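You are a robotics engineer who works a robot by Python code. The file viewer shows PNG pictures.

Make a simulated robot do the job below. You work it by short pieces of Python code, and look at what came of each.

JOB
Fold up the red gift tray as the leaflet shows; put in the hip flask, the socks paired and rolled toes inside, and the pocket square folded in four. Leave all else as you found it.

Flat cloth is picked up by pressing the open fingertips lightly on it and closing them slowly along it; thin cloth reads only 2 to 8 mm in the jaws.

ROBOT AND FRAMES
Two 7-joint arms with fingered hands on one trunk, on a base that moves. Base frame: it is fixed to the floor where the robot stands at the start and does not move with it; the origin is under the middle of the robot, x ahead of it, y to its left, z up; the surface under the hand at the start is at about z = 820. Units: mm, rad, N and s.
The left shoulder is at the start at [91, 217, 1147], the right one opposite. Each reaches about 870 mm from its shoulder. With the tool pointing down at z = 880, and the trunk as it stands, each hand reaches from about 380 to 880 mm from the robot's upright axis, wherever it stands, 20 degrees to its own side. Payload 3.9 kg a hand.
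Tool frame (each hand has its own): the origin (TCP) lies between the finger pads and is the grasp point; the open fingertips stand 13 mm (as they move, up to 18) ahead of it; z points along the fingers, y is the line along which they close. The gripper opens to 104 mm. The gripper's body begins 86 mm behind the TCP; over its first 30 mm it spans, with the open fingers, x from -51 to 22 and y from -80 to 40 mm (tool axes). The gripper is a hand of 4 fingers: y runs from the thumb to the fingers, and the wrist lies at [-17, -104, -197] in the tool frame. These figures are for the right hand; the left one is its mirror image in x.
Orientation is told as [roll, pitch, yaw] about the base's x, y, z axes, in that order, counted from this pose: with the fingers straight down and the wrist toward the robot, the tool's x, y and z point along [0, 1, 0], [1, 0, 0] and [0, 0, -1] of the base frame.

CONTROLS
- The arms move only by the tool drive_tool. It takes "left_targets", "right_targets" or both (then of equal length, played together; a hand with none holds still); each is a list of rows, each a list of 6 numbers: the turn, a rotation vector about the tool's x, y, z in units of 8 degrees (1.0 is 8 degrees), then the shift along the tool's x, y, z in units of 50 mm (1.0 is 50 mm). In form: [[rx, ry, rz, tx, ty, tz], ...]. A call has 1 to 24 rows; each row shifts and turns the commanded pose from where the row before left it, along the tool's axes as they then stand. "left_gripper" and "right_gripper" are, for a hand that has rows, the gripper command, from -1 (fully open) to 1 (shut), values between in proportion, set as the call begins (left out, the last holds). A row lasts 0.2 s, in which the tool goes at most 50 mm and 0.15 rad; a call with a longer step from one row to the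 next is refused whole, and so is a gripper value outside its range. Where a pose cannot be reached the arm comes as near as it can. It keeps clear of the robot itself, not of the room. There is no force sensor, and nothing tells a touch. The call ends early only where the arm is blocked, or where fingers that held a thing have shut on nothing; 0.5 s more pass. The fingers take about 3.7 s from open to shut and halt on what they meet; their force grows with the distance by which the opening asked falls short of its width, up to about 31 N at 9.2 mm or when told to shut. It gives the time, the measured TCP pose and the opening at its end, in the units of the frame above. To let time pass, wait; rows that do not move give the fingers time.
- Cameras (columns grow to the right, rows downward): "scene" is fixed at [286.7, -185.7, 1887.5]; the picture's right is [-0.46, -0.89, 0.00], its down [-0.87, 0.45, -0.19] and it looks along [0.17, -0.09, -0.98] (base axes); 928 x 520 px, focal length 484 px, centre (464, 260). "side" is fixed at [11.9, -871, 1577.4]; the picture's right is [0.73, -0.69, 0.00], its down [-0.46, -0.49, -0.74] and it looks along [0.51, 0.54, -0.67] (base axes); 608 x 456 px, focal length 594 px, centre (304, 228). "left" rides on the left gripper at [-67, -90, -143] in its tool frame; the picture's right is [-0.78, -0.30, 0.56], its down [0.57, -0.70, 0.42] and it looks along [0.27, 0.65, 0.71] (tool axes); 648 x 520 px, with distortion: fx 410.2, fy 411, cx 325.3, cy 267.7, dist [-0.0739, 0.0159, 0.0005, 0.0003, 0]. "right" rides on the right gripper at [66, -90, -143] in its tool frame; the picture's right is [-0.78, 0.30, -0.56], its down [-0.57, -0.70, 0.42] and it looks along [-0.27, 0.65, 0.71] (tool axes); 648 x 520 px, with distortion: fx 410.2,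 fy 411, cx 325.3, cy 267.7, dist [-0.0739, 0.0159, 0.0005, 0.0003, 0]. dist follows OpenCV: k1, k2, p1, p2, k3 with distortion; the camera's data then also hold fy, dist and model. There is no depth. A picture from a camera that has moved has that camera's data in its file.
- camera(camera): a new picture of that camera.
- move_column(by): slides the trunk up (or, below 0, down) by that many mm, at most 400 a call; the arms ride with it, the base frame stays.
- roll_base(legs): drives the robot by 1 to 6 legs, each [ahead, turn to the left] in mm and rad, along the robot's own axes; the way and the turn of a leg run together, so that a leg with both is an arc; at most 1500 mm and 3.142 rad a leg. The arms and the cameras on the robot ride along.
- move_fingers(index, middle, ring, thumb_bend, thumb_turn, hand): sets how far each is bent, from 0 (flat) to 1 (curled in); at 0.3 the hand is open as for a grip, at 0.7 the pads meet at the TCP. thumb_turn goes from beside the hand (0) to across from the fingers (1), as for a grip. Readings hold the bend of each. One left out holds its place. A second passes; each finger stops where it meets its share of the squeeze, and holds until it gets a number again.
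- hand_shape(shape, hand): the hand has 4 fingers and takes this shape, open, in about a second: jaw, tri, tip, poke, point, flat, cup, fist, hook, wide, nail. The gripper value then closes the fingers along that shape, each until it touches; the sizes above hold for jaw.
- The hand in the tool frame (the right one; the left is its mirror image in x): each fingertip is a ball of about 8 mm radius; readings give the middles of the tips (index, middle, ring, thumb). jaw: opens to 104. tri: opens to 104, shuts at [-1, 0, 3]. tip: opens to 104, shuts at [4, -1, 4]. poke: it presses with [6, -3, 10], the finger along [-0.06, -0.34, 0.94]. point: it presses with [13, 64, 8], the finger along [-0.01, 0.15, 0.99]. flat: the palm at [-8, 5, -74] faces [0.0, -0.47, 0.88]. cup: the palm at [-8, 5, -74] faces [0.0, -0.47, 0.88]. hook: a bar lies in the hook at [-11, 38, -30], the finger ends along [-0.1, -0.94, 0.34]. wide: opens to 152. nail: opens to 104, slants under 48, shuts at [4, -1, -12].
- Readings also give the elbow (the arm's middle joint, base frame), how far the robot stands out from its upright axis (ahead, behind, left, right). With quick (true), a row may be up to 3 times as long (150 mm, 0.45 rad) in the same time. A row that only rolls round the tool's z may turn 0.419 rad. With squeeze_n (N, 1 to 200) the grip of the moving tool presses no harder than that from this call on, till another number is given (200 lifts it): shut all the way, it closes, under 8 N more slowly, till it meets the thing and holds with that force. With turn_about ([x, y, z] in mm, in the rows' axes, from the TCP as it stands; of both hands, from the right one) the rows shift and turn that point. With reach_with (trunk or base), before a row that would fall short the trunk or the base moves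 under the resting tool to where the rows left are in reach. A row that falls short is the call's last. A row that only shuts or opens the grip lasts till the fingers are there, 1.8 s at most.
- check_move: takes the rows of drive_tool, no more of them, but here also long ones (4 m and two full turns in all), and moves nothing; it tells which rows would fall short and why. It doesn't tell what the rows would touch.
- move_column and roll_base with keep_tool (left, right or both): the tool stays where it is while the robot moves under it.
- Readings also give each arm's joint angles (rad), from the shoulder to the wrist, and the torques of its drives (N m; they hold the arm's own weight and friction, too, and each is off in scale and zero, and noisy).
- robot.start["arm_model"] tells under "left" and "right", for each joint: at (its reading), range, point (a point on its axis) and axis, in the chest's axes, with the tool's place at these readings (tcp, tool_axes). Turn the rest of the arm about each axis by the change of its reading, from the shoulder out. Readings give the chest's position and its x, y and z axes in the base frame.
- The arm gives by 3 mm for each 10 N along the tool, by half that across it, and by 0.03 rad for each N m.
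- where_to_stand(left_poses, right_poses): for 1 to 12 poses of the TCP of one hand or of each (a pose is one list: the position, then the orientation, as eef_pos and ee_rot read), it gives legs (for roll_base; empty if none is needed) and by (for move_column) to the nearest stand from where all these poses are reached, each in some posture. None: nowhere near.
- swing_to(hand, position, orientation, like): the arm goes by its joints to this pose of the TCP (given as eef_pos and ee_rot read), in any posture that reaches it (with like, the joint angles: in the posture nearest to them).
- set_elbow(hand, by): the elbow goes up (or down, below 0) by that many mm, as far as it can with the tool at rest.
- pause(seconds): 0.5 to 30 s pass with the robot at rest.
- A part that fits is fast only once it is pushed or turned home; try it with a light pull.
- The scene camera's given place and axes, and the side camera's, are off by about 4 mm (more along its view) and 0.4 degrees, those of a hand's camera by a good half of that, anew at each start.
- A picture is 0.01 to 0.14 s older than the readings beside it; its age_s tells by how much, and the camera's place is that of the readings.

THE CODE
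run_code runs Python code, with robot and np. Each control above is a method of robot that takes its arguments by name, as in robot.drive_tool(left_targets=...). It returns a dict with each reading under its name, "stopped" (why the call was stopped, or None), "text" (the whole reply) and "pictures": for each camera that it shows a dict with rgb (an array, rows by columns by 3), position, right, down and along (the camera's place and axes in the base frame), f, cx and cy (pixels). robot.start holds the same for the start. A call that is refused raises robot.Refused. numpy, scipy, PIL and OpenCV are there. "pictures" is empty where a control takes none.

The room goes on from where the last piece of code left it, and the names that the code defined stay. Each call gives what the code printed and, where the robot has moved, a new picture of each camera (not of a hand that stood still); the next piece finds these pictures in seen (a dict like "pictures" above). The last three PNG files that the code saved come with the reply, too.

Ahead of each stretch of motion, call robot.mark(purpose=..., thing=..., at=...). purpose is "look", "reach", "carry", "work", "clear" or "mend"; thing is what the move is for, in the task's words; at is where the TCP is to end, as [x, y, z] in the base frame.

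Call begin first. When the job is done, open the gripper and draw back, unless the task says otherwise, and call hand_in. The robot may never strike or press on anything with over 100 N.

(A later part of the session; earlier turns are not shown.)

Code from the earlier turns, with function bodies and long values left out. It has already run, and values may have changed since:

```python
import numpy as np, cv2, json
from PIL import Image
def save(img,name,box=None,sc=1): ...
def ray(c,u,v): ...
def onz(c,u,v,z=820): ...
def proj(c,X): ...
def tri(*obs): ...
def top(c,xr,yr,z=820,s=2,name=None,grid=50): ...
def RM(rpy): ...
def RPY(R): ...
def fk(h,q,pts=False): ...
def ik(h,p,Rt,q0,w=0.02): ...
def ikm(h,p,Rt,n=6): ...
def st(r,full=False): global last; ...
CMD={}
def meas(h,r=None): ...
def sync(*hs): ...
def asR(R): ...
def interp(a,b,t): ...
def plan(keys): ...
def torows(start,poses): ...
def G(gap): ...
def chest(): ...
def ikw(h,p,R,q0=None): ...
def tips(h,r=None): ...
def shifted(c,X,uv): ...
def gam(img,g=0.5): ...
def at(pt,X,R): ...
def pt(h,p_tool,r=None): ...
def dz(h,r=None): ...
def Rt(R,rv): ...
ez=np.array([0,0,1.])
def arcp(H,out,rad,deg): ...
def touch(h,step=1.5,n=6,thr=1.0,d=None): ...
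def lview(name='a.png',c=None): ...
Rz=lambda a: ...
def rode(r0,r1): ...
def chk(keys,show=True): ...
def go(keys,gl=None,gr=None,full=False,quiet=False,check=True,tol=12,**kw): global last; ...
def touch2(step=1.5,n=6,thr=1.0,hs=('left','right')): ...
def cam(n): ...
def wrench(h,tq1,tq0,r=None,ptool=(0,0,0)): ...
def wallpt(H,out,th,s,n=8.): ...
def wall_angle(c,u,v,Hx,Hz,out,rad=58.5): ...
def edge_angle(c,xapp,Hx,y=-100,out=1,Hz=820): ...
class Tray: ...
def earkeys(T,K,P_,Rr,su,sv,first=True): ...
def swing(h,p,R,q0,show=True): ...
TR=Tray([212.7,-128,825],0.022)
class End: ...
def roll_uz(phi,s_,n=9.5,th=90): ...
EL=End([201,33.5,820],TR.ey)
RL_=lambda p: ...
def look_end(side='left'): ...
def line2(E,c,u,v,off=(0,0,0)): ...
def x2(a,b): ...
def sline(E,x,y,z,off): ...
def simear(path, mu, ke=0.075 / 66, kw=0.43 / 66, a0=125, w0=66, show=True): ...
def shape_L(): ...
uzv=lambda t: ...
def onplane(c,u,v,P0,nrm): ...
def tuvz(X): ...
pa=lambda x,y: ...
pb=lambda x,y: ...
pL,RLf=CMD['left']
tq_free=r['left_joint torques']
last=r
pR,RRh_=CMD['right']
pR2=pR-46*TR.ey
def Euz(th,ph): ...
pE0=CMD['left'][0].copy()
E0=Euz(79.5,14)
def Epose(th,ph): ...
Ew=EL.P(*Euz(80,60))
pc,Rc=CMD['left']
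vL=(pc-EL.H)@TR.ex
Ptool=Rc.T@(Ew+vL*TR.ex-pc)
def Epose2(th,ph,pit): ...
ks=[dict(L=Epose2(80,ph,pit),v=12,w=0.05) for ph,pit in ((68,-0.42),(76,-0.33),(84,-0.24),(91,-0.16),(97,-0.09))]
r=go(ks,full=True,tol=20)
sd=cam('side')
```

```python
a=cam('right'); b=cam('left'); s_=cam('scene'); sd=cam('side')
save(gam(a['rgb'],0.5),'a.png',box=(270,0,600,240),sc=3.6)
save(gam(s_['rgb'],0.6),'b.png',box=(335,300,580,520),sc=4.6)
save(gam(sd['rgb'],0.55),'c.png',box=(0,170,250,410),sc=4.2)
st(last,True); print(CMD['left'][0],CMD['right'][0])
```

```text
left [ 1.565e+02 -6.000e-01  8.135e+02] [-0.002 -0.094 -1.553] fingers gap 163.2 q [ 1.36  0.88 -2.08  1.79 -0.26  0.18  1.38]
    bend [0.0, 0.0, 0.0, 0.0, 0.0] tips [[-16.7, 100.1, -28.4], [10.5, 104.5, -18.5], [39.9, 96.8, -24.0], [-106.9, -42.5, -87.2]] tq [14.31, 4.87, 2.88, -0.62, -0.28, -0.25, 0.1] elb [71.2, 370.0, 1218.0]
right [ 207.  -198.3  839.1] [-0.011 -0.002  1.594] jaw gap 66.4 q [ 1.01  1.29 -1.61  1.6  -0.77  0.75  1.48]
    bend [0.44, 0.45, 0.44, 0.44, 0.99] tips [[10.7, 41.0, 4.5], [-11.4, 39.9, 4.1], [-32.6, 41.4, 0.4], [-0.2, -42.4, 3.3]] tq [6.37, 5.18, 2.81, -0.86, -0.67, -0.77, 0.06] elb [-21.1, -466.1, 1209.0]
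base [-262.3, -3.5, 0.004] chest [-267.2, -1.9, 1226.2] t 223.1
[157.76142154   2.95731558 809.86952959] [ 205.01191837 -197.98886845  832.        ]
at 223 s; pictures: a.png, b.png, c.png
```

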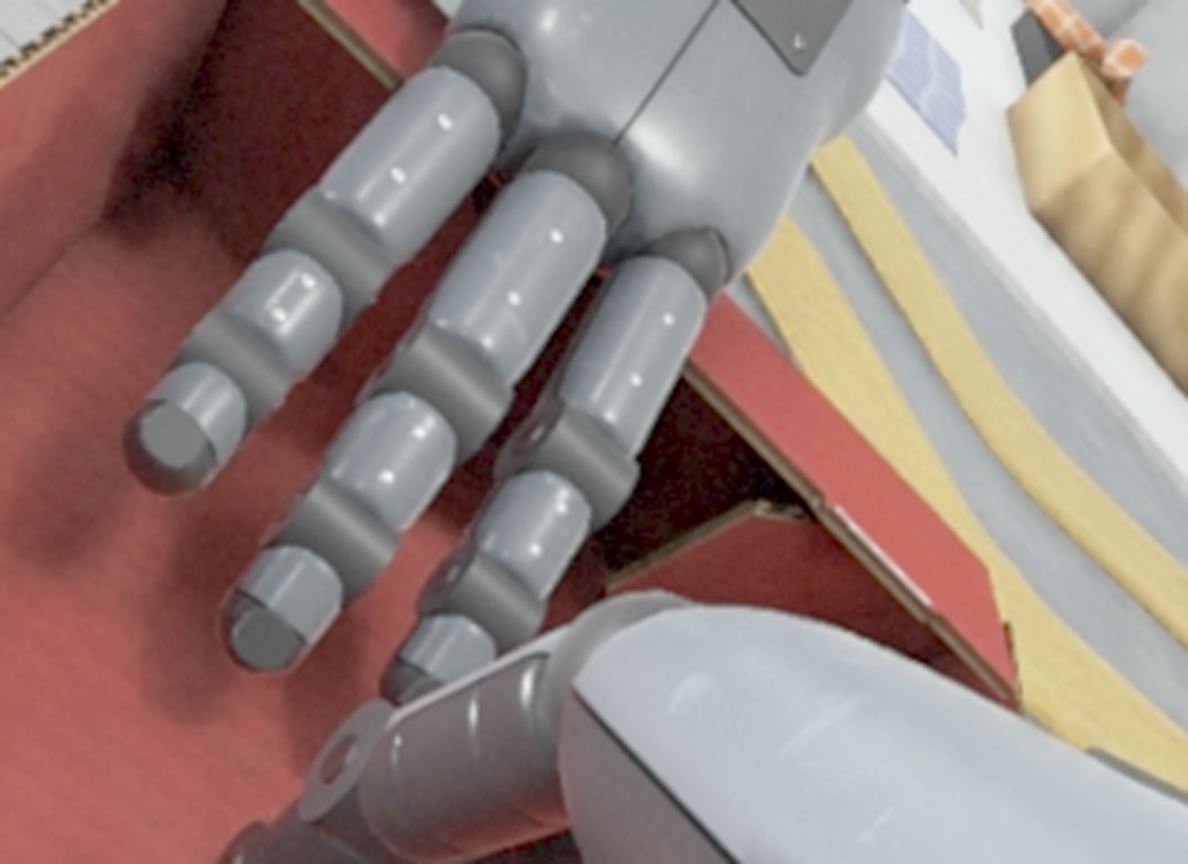

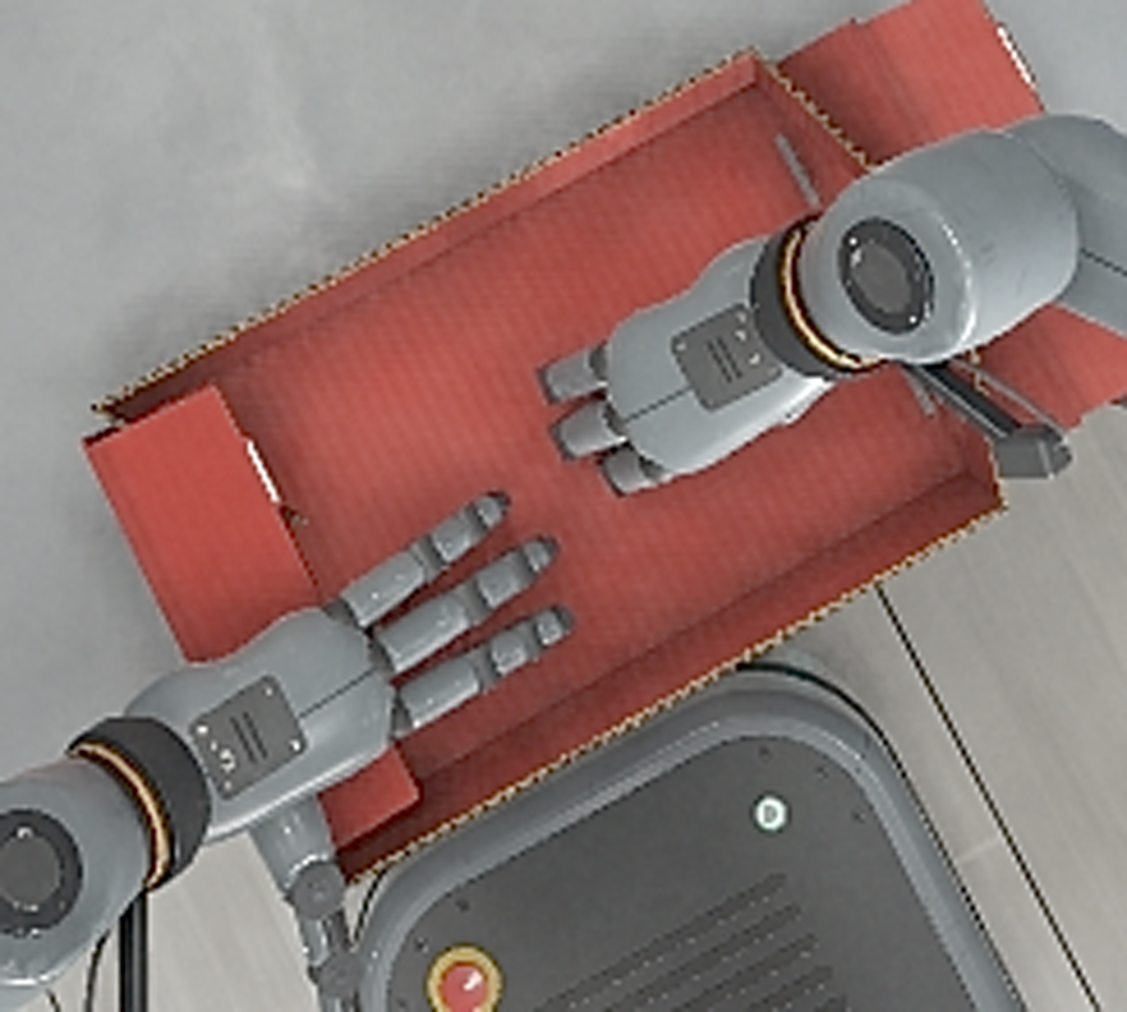

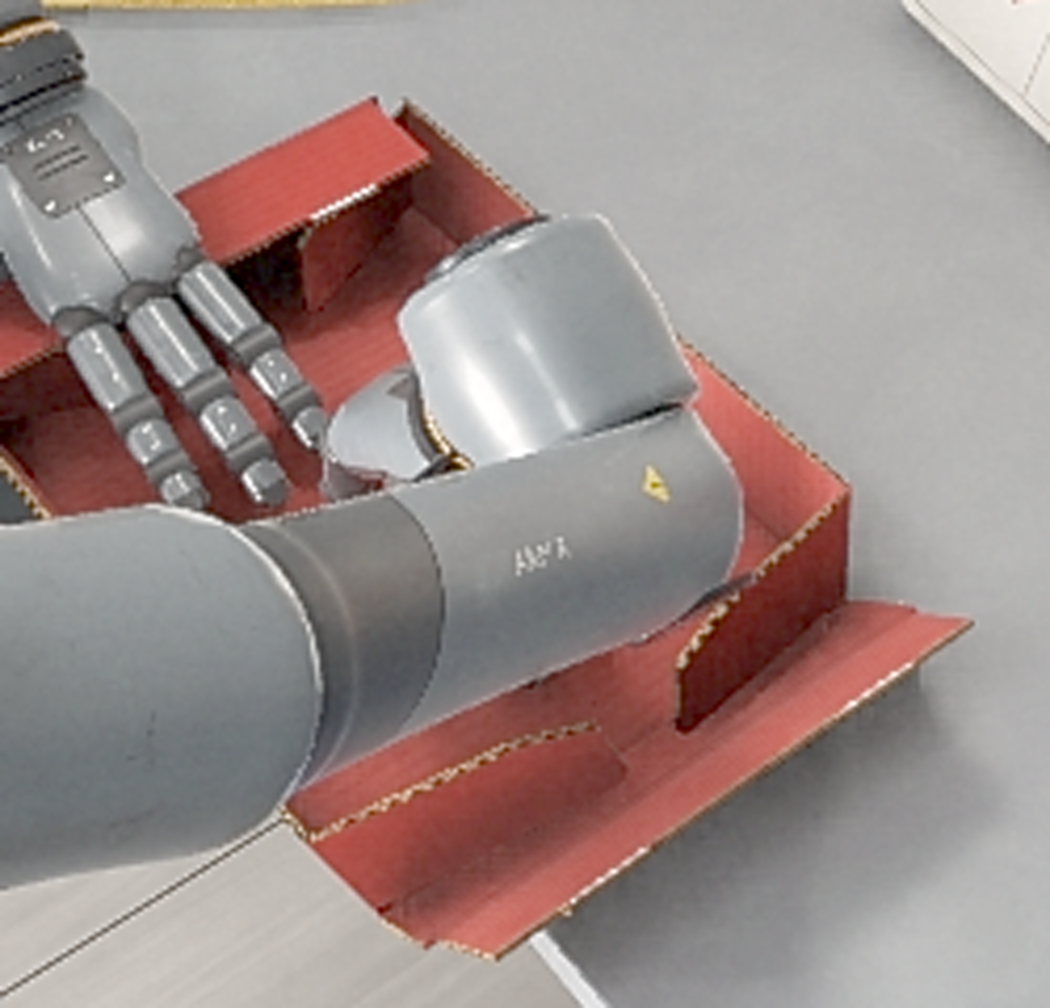

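```python
ER=End(TR.P(-168.5,0)+[0,0,0.8],-TR.ey)
X,e=tri((sd,231.4,318.3),(s_,547,294.5)); X=X+[-6,2.5,5]; print(X,e,ER.uz(X),(X-ER.H)@TR.ex)
RR_=lambda p: Rt([0,0,np.pi/2+0.022],[p,0,0])
MFR=np.array([-10.9,28.2,4.2])
uzvR=lambda t:(ER.uz(t).tolist(), round(float((t-ER.H)@TR.ex)))
def ballkey(u,z,pit,v=5,P_=MFR): return at(P_,ER.P(u,z,v),RR_(pit))
def edgeball(th): 
    t=np.radians(th); return 121*np.array([np.cos(t),np.sin(t)])+[np.interp(th,[75,90],[5.5,9.5]),-14]
pR=CMD['right'][0]
k1=[dict(R=(pR+[0,0,45],None),v=25),dict(R=ballkey(-35,100,-0.1),v=40),dict(R=ballkey(60,110,-0.3),v=45),dict(R=ballkey(122,92,-0.45),v=40),dict(R=ballkey(130,50,-0.5),v=25)]
k2=[dict(R=ballkey(*edgeball(th),-0.5),v=22) for th in (30,40,50,60,70,80,88)]
print(chk(k1+k2))
po=plan(k1+k2)['right']; q=np.array(last['right_joint angles'])
for i,(p_,R_) in enumerate(po):
    q,e,mg=ikw('right',p_,R_,q)
    if i%3==0: print(i,p_.round(0),q.round(2),round(e,2),round(mg,2))
top(s_,(60,400),(-470,-220),z=875,s=3,name='b.png')
```

```text
[ 311.9 -391.7  898.9] [1.5, 1.5] [97.3 73.1] 93.37506253651752
19 rows; ok
True
0 [ 205. -198.  854.] [ 0.84  1.29 -1.32  1.61 -0.98  0.87  1.65] 0.0 0.9
3 [ 209. -259.  910.] [ 0.76  1.45 -1.19  1.6  -0.79  1.03  1.47] 0.0 0.91
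6 [ 212. -353.  930.] [ 0.75  1.51 -1.27  1.36 -0.47  1.27  1.11] 0.0 0.73
9 [ 214. -446.  909.] [ 0.83  1.29 -1.59  0.74 -0.13  1.71  0.78] 0.0 0.3
12 [ 214. -434.  862.] [ 0.79  1.12 -1.7   0.55 -0.01  1.76  0.7 ] 0.0 0.25
15 [ 213. -389.  907.] [ 0.76  1.35 -1.46  1.   -0.16  1.56  0.85] 0.0 0.45
18 [ 211. -337.  923.] [ 0.71  1.42 -1.34  1.24 -0.22  1.4   0.95] 0.0 0.61
at 223 s; pictures: scene, side, b.png
```

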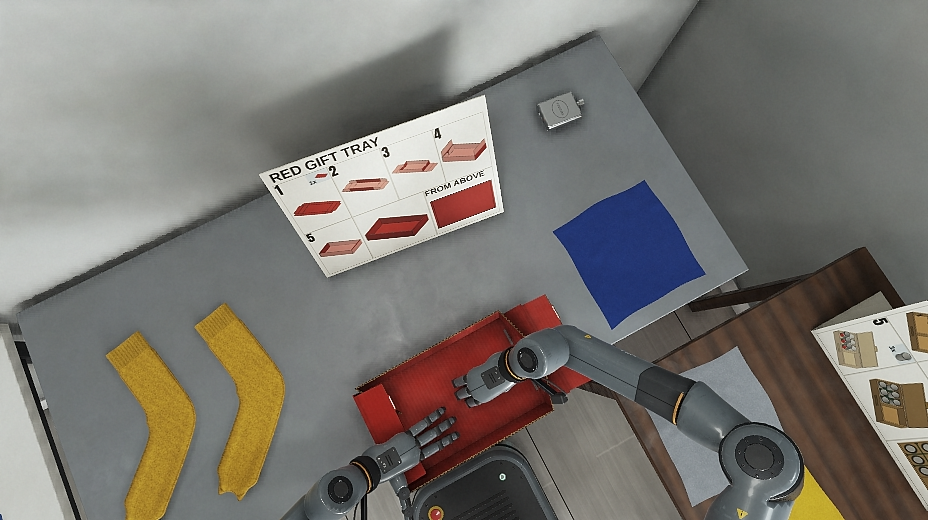

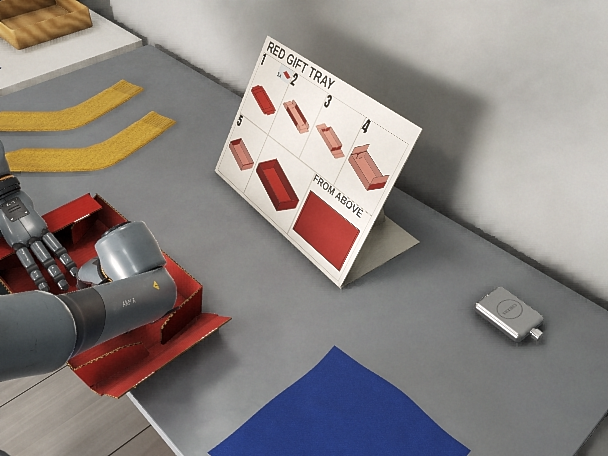

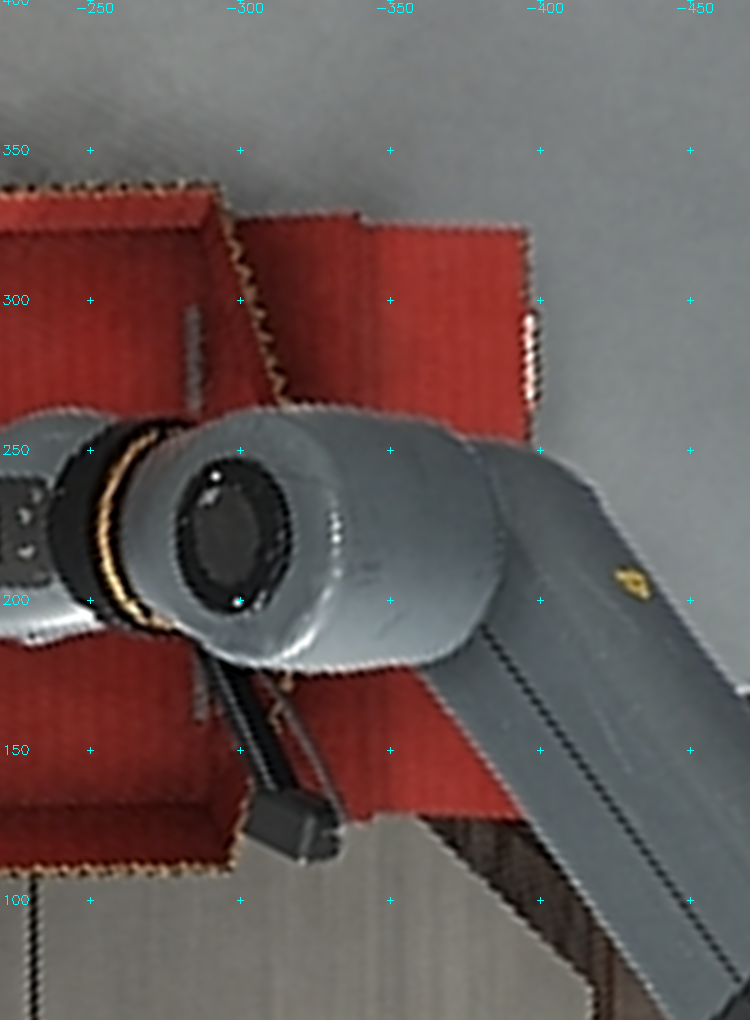

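```python
pc,Rc=CMD['left']; PK=np.array([34,26.6,-65.9]); XK=pc+Rc@PK
Rroll=Rt(Rc,-0.17*np.array([0,0.88,0.47]))
Lk=lambda d: at(PK,XK-d*ez,Rroll)
k1=[dict(R=(pR+[0,0,40],None),L=Lk(2),v=20,w=0.06),dict(R=ballkey(-35,100,-0.1),v=40),dict(R=ballkey(55,108,-0.25),v=45),dict(R=ballkey(112,100,-0.35),v=35),dict(R=ballkey(120,64,-0.4),v=22)]
k2=[dict(R=ballkey(*edgeball(th),pit),v=20) for th,pit in ((37,-0.42),(45,-0.46),(53,-0.5),(62,-0.5))]
robot.mark(purpose='reach',thing='red gift tray, right end flap',at=k1[-1]['R'][0].round(0).tolist())
print(chk(k1+k2))
r=go(k1,gr=G(43),tol=20,full=True)
print([uzvR(t) for t in tips('right')]); tqR=r['right_joint torques']
robot.mark(purpose='work',thing='red gift tray, right end wall',at=k2[-1]['R'][0].round(0).tolist())
r=go(k2,tol=20,full=True)
print([uzvR(t) for t in tips('right')],[uzv(t) for t in tips('left')],(meas('left')[0]-CMD['left'][0]).round(1))
def look2():
    global a,b,s_,sd
    a=cam('right');b=cam('left');s_=cam('scene');sd=cam('side')
    Image.fromarray(np.hstack([gam(a['rgb'],0.65),gam(b['rgb'],0.65)])).save('a.png')
    top(s_,(70,390),(-420,90),z=880,s=2.6,name='b.png')
    save(gam(sd['rgb'],0.6),'c.png',box=(0,170,270,420),sc=3.8)
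look2()
```

```text
16 rows; ok
True
left [147.1  -2.3 815.4] [-0.147 -0.086 -1.47 ] err [ 0.7 -2.4  1.3] [-0.001 -0.01  -0.   ] gap 161.7 q [ 1.38  0.86 -2.11  1.77 -0.19  0.24  1.47]
    bend [0.0, 0.0, 0.0, 0.0, 0.0] tips [[-17.2, 94.7, -24.2], [10.5, 104.5, -18.5], [39.5, 103.9, -32.0], [-106.9, -42.5, -87.2]] tq [13.97, 3.99, 4.22, -0.03, 0.11, 0.0, 0.4]
right [ 214.6 -445.1  883. ] [-0.003 -0.396  1.593] err [ 0.8 -0.9  0.3] [-0.004 -0.003 -0.001] gap 42.0 q [ 0.78  1.26 -1.54  0.73 -0.2   1.65  0.77]
    bend [0.54, 0.54, 0.53, 0.54, 1.0] tips [[9.5, 28.6, 4.1], [-10.9, 29.6, 4.2], [-31.9, 30.0, -0.1], [-0.1, -30.6, 2.9]] tq [9.53, 11.91, 4.31, -2.62, 1.17, 1.19, 0.13]
[([120.5, 64.4], -15), ([119.6, 64.8], 6), ([121.0, 69.0], 27), ([175.7, 42.7], -5)]
right [ 213.  -386.2  909.2] [ 0.    -0.499  1.592] err [ 0.5 -0.6  0.4] [-0.001 -0.    -0.001] gap 43.7 q [ 0.79  1.37 -1.52  1.03 -0.13  1.54  0.83]
    bend [0.54, 0.53, 0.53, 0.53, 1.0] tips [[9.5, 28.6, 4.1], [-10.7, 30.4, 4.0], [-31.9, 30.0, -0.1], [-0.1, -30.6, 2.9]] tq [8.79, 10.21, 4.99, -2.09, 1.04, 1.2, 0.07]
[([62.5, 93.5], -15), ([61.1, 94.4], 5), ([63.3, 97.8], 27), ([115.2, 66.2], -5)] [([-126.6, 28.8], -61), ([-135.0, 19.9], -34), ([-128.1, 23.6], -5), ([9.7, 92.5], -151)] [ 0.4 -1.5  0.2]
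at 228 s; pictures: scene, right, left, side, a.png, b.png, c.png
```

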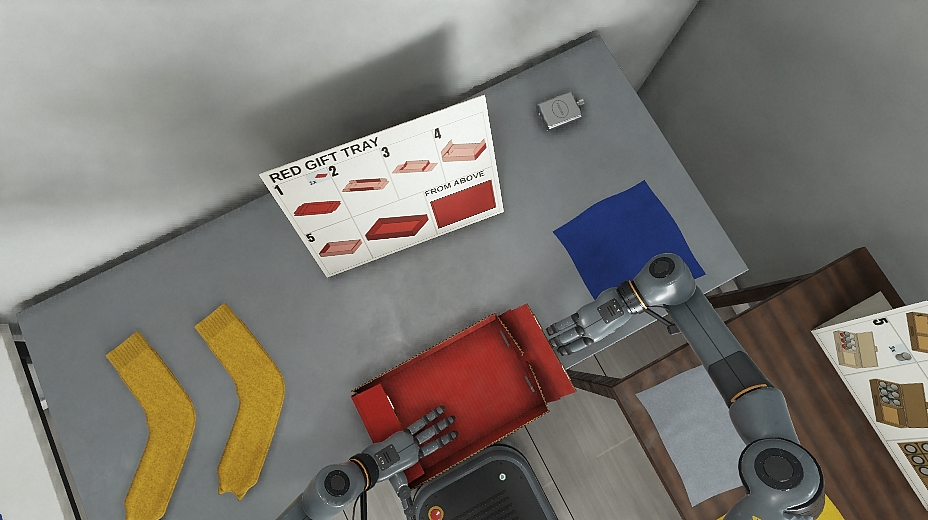

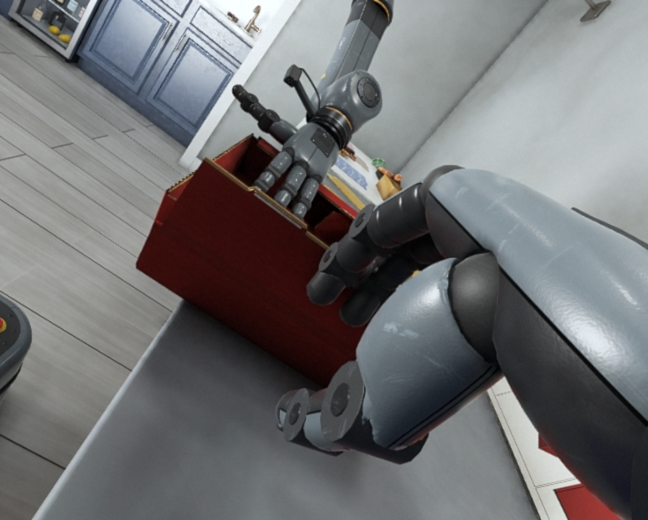

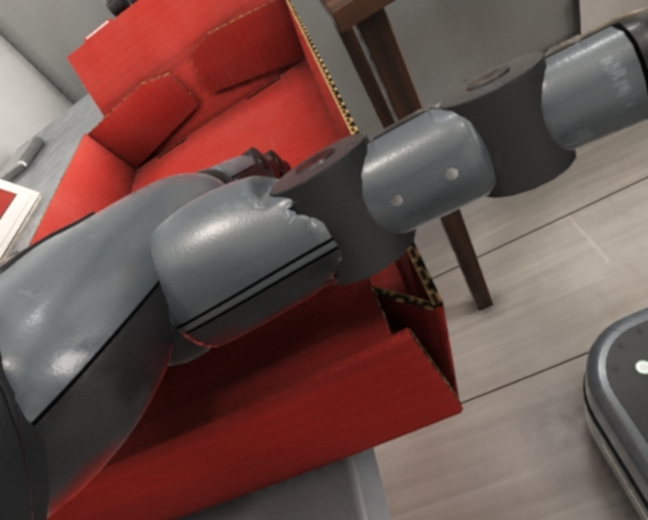

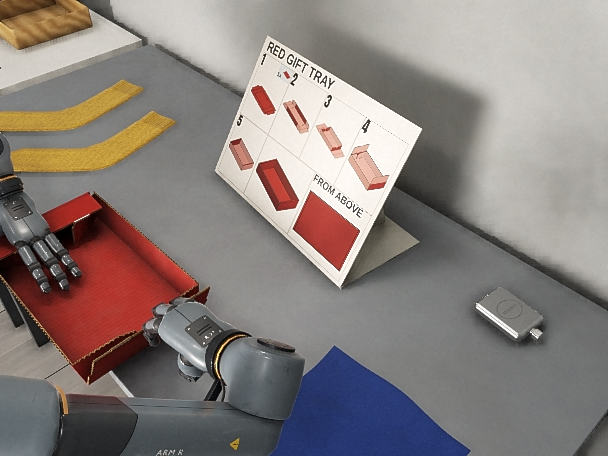

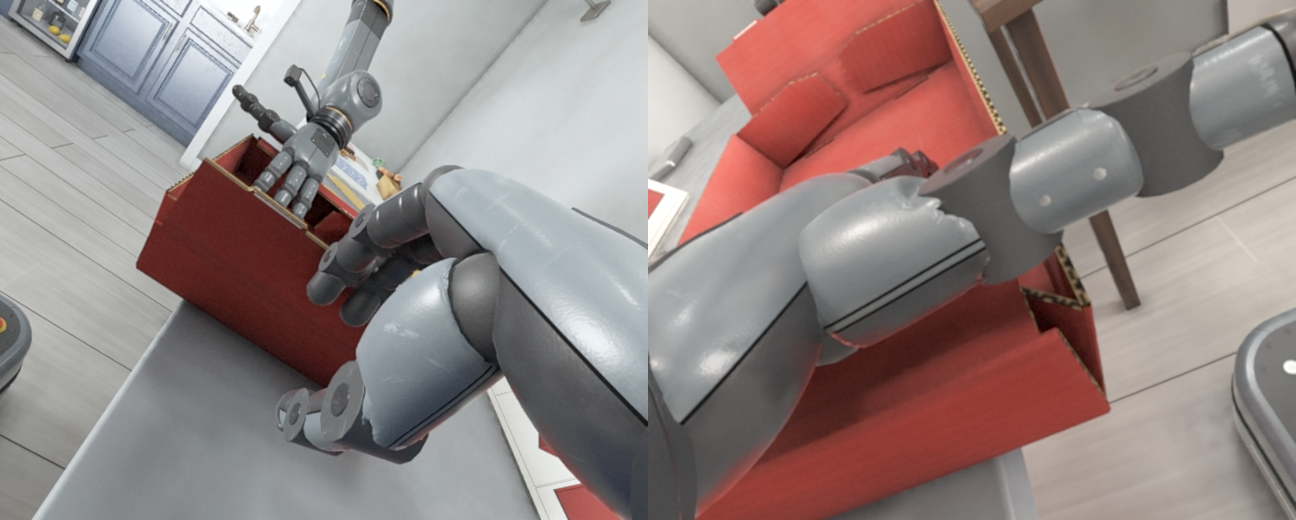

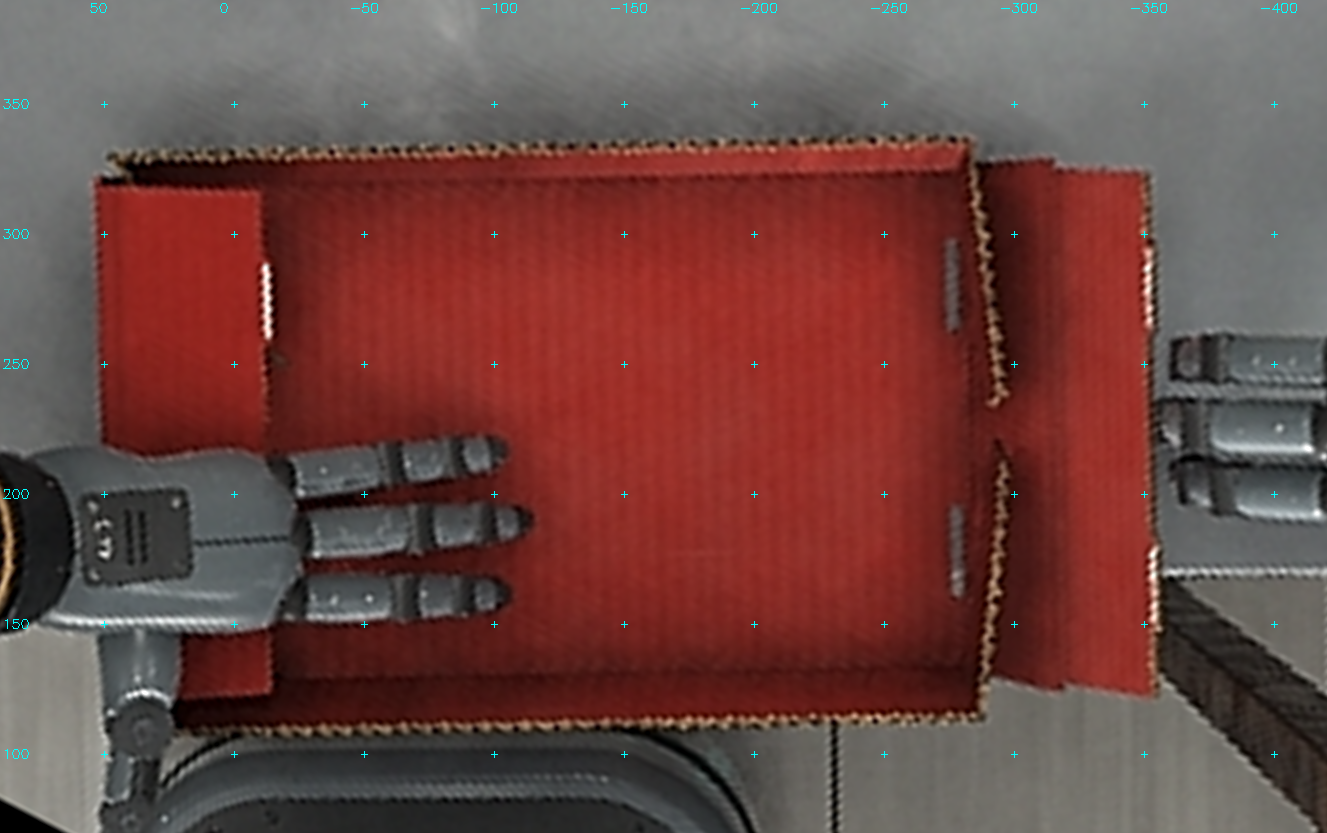

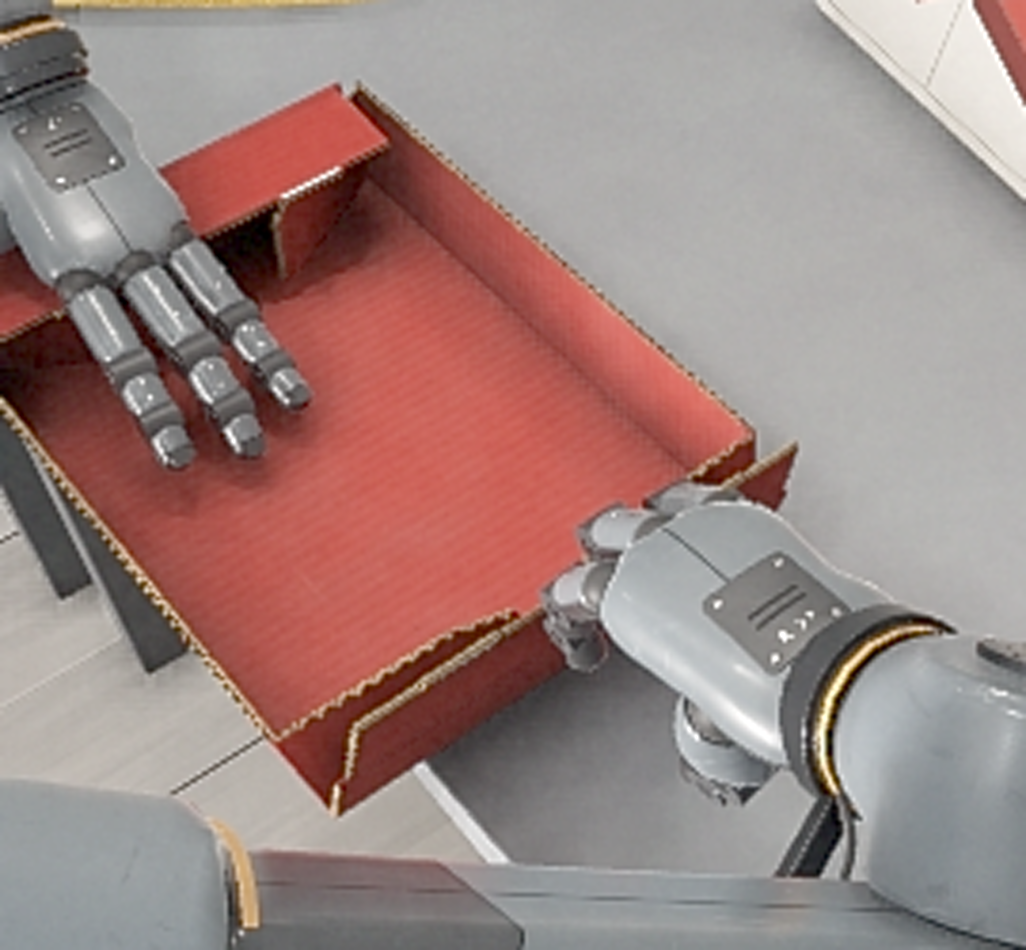

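```python
def shift_tray(du=0,dv=0):
    d=du*TR.ey+dv*TR.ex; TR.C=TR.C+d; EL.H=EL.H+d; ER.H=ER.H+d
shift_tray(9.3)
ks=[dict(R=ballkey(*edgeball(th),-0.5),L=Lk(d),v=14) for th,d in ((66,4),(74,7),(82,9.5),(88,12))]
r=go(ks,tol=20,full=True)
print([uzvR(t) for t in tips('right')],[uzv(t) for t in tips('left')],(meas('left')[0]-CMD['left'][0]).round(1))
look2()
```

```text
left [147.5  -2.6 808.4] [-0.141 -0.089 -1.47 ] err [ 1.1 -2.7  4.3] [-0.004 -0.016  0.   ] gap 161.7 q [ 1.36  0.86 -2.1   1.75 -0.19  0.24  1.45]
    bend [0.0, 0.0, 0.0, 0.0, 0.0] tips [[-17.2, 94.7, -24.2], [10.5, 104.5, -18.5], [38.7, 98.3, -25.4], [-106.9, -42.5, -87.2]] tq [12.05, 3.44, 2.39, -0.43, -0.03, -0.26, 0.5]
right [ 211.6 -327.3  923.4] [ 0.002 -0.497  1.59 ] err [ 0.4 -0.1  0.5] [-0.003  0.002 -0.002] gap 43.9 q [ 0.8   1.44 -1.47  1.29 -0.16  1.36  0.91]
    bend [0.54, 0.54, 0.53, 0.53, 1.0] tips [[9.5, 28.6, 4.1], [-10.4, 28.8, 2.3], [-31.9, 30.0, -0.1], [-0.1, -30.6, 2.9]] tq [8.67, 10.09, 6.19, -1.21, 1.21, 1.34, 0.09]
[([12.9, 107.6], -15), ([13.7, 109.3], 5), ([13.7, 111.9], 27), ([65.5, 80.5], -5)] [([-137.0, 23.1], -61), ([-145.5, 14.5], -33), ([-136.8, 16.8], -5), ([-0.4, 85.6], -152)] [ 1.1 -2.7  4.3]
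at 230 s; pictures: scene, right, left, side, a.png, b.png, c.png
```

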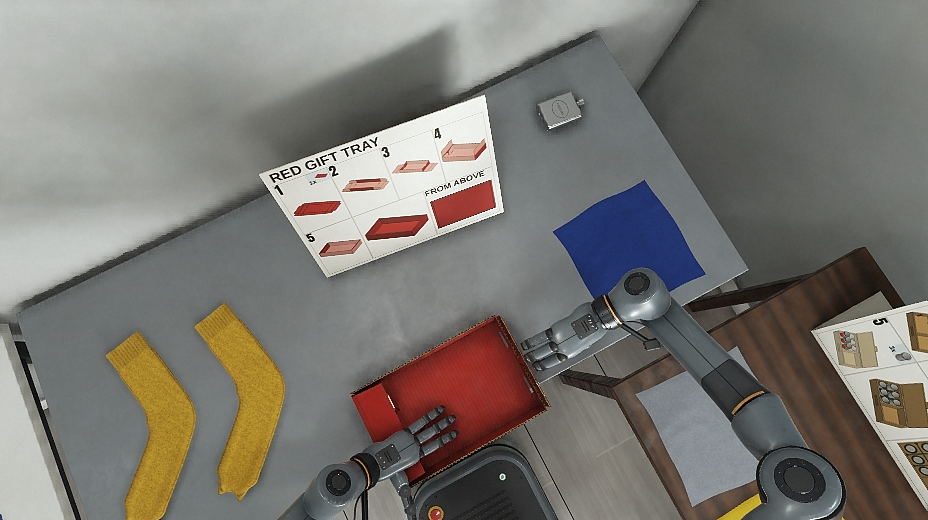

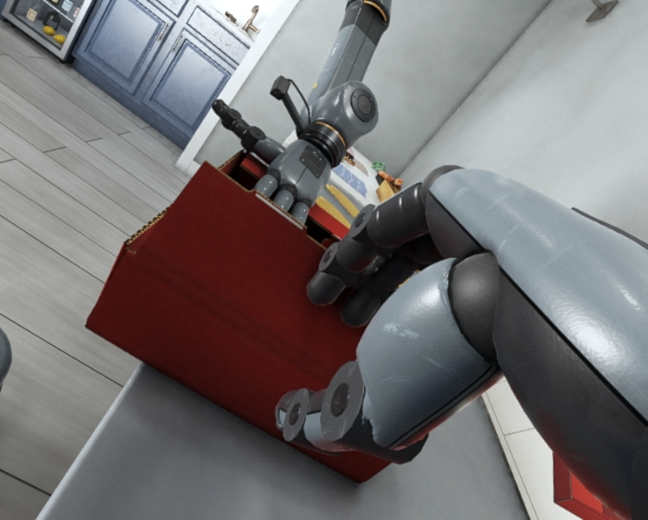

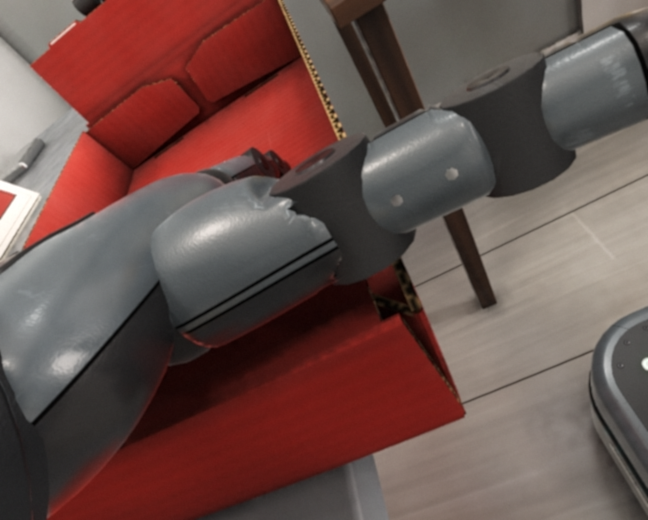

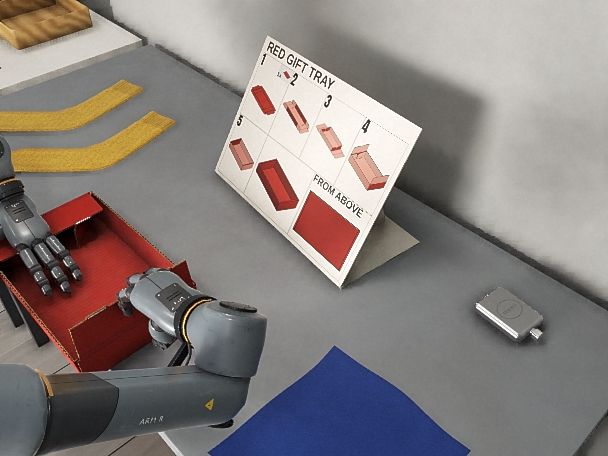

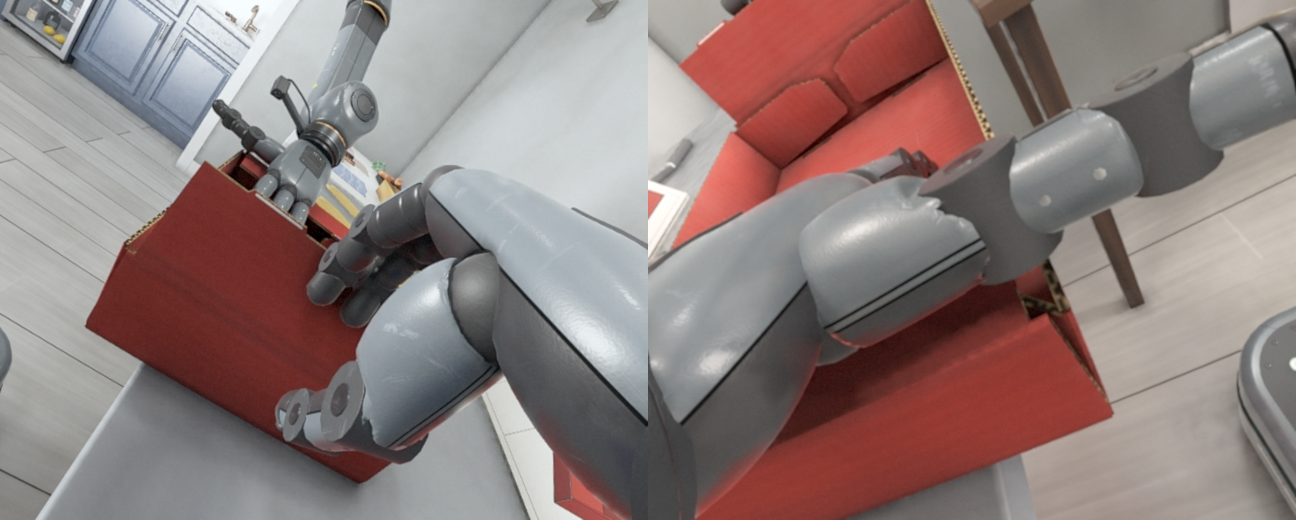

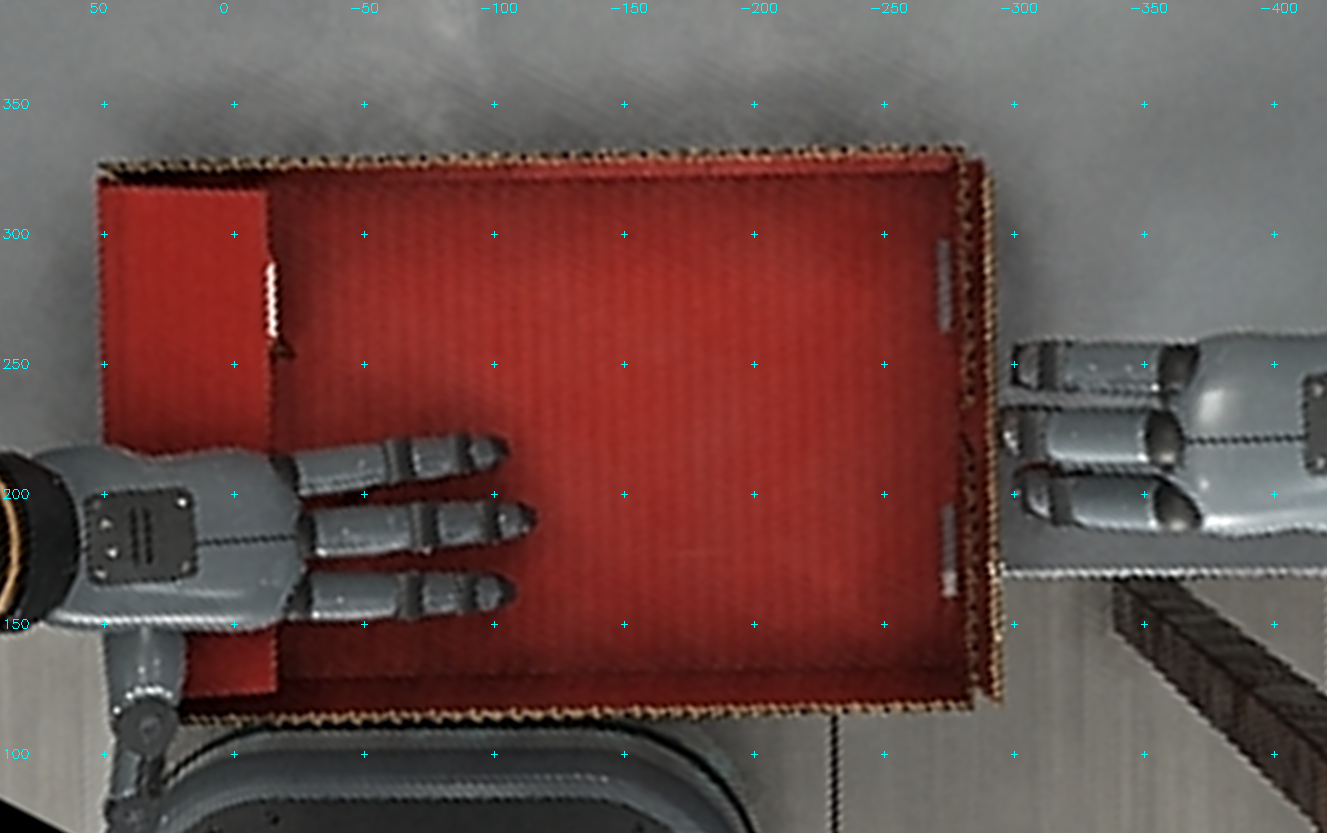

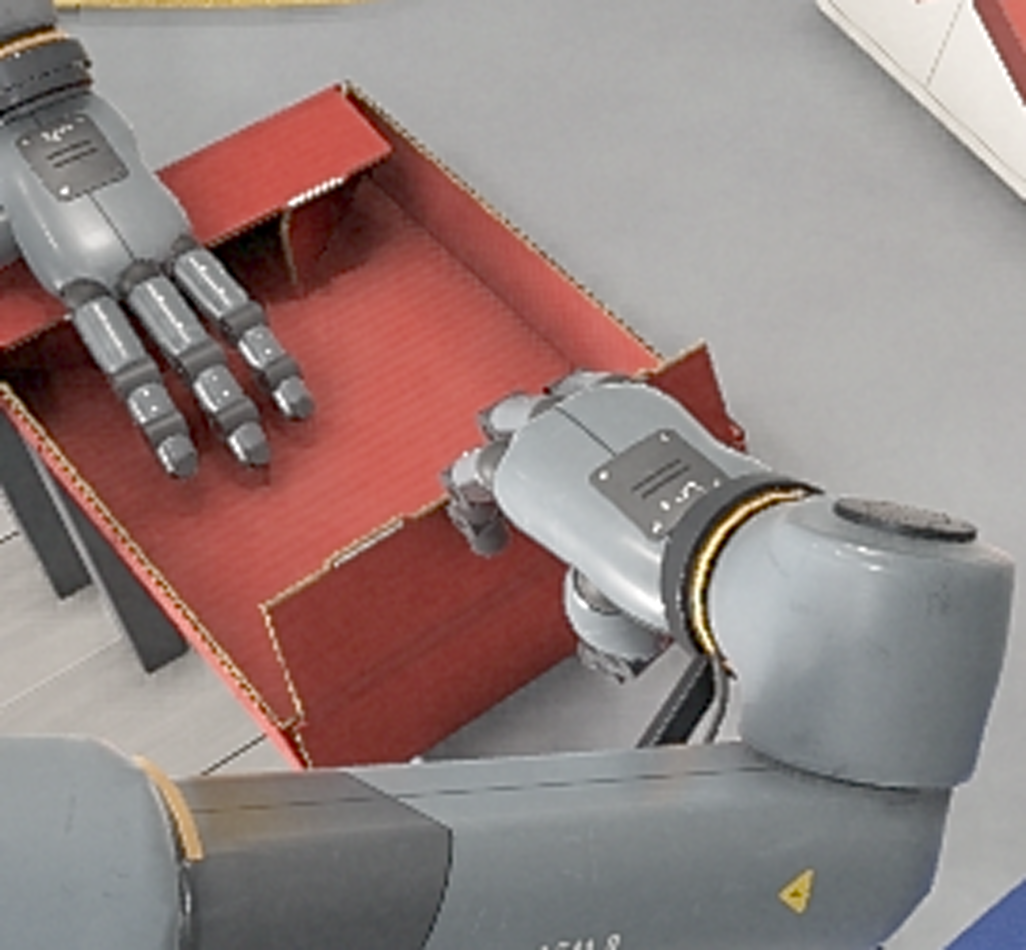

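```python
shift_tray(3.0)
Rroll=Rt(Rroll,[-0.05,0,0])
def rk(ph,s,pit,th=91,P_=MFR,n=9.5,v=5): return ballkey(*roll_uz(ph,s,n,th),pit,v,P_)
robot.mark(purpose='work',thing='red gift tray, right inner wall',at=rk(90,45,-0.2)[0].round(0).tolist())
ks=[dict(R=rk(0,50,-0.5,th=89),L=Lk(18),v=5)]+[dict(R=rk(ph,s,pit),v=10) for ph,s,pit in ((10,49,-0.44),(20,47,-0.36),(30,45,-0.28),(40,43.5,-0.2),(50,42,-0.12))]
r=go(ks,tol=20,full=True)
print([uzvR(t) for t in tips('right')],[uzv(t) for t in tips('left')],(meas('left')[0]-CMD['left'][0]).round(1))
look2()
```

```text
left [148.8  -7.  806.8] [-0.126 -0.143 -1.466] err [ 2.3 -3.7  9.7] [-0.006 -0.032 -0.001] gap 161.7 q [ 1.27  0.88 -2.03  1.74 -0.19  0.24  1.39]
    bend [0.0, 0.0, 0.0, 0.0, 0.0] tips [[-17.2, 94.7, -24.2], [10.5, 104.5, -18.5], [39.1, 97.9, -25.7], [-106.9, -42.5, -87.2]] tq [7.33, 2.83, -2.19, -0.86, -0.22, -0.27, 0.61]
right [ 209.7 -282.5  928.7] [ 0.    -0.119  1.586] err [-0.5 -0.5  2. ] [-0.001 -0.    -0.007] gap 42.6 q [ 0.98  1.54 -1.5   1.6  -0.55  1.02  1.29]
    bend [0.54, 0.54, 0.53, 0.53, 1.0] tips [[8.9, 28.0, 3.6], [-11.4, 27.9, 3.8], [-31.9, 30.0, -0.1], [-0.1, -30.6, 2.9]] tq [8.78, 7.34, 6.35, -0.56, 0.92, 0.33, 0.05]
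[([-30.1, 102.6], -15), ([-29.9, 102.4], 5), ([-31.4, 106.6], 26), ([28.2, 96.4], -6)] [([-142.5, 26.2], -60), ([-151.2, 18.6], -32), ([-141.9, 21.1], -3), ([-3.3, 79.7], -153)] [ 2.3 -3.7  9.7]
at 233 s; pictures: scene, right, left, side, a.png, b.png, c.png
```

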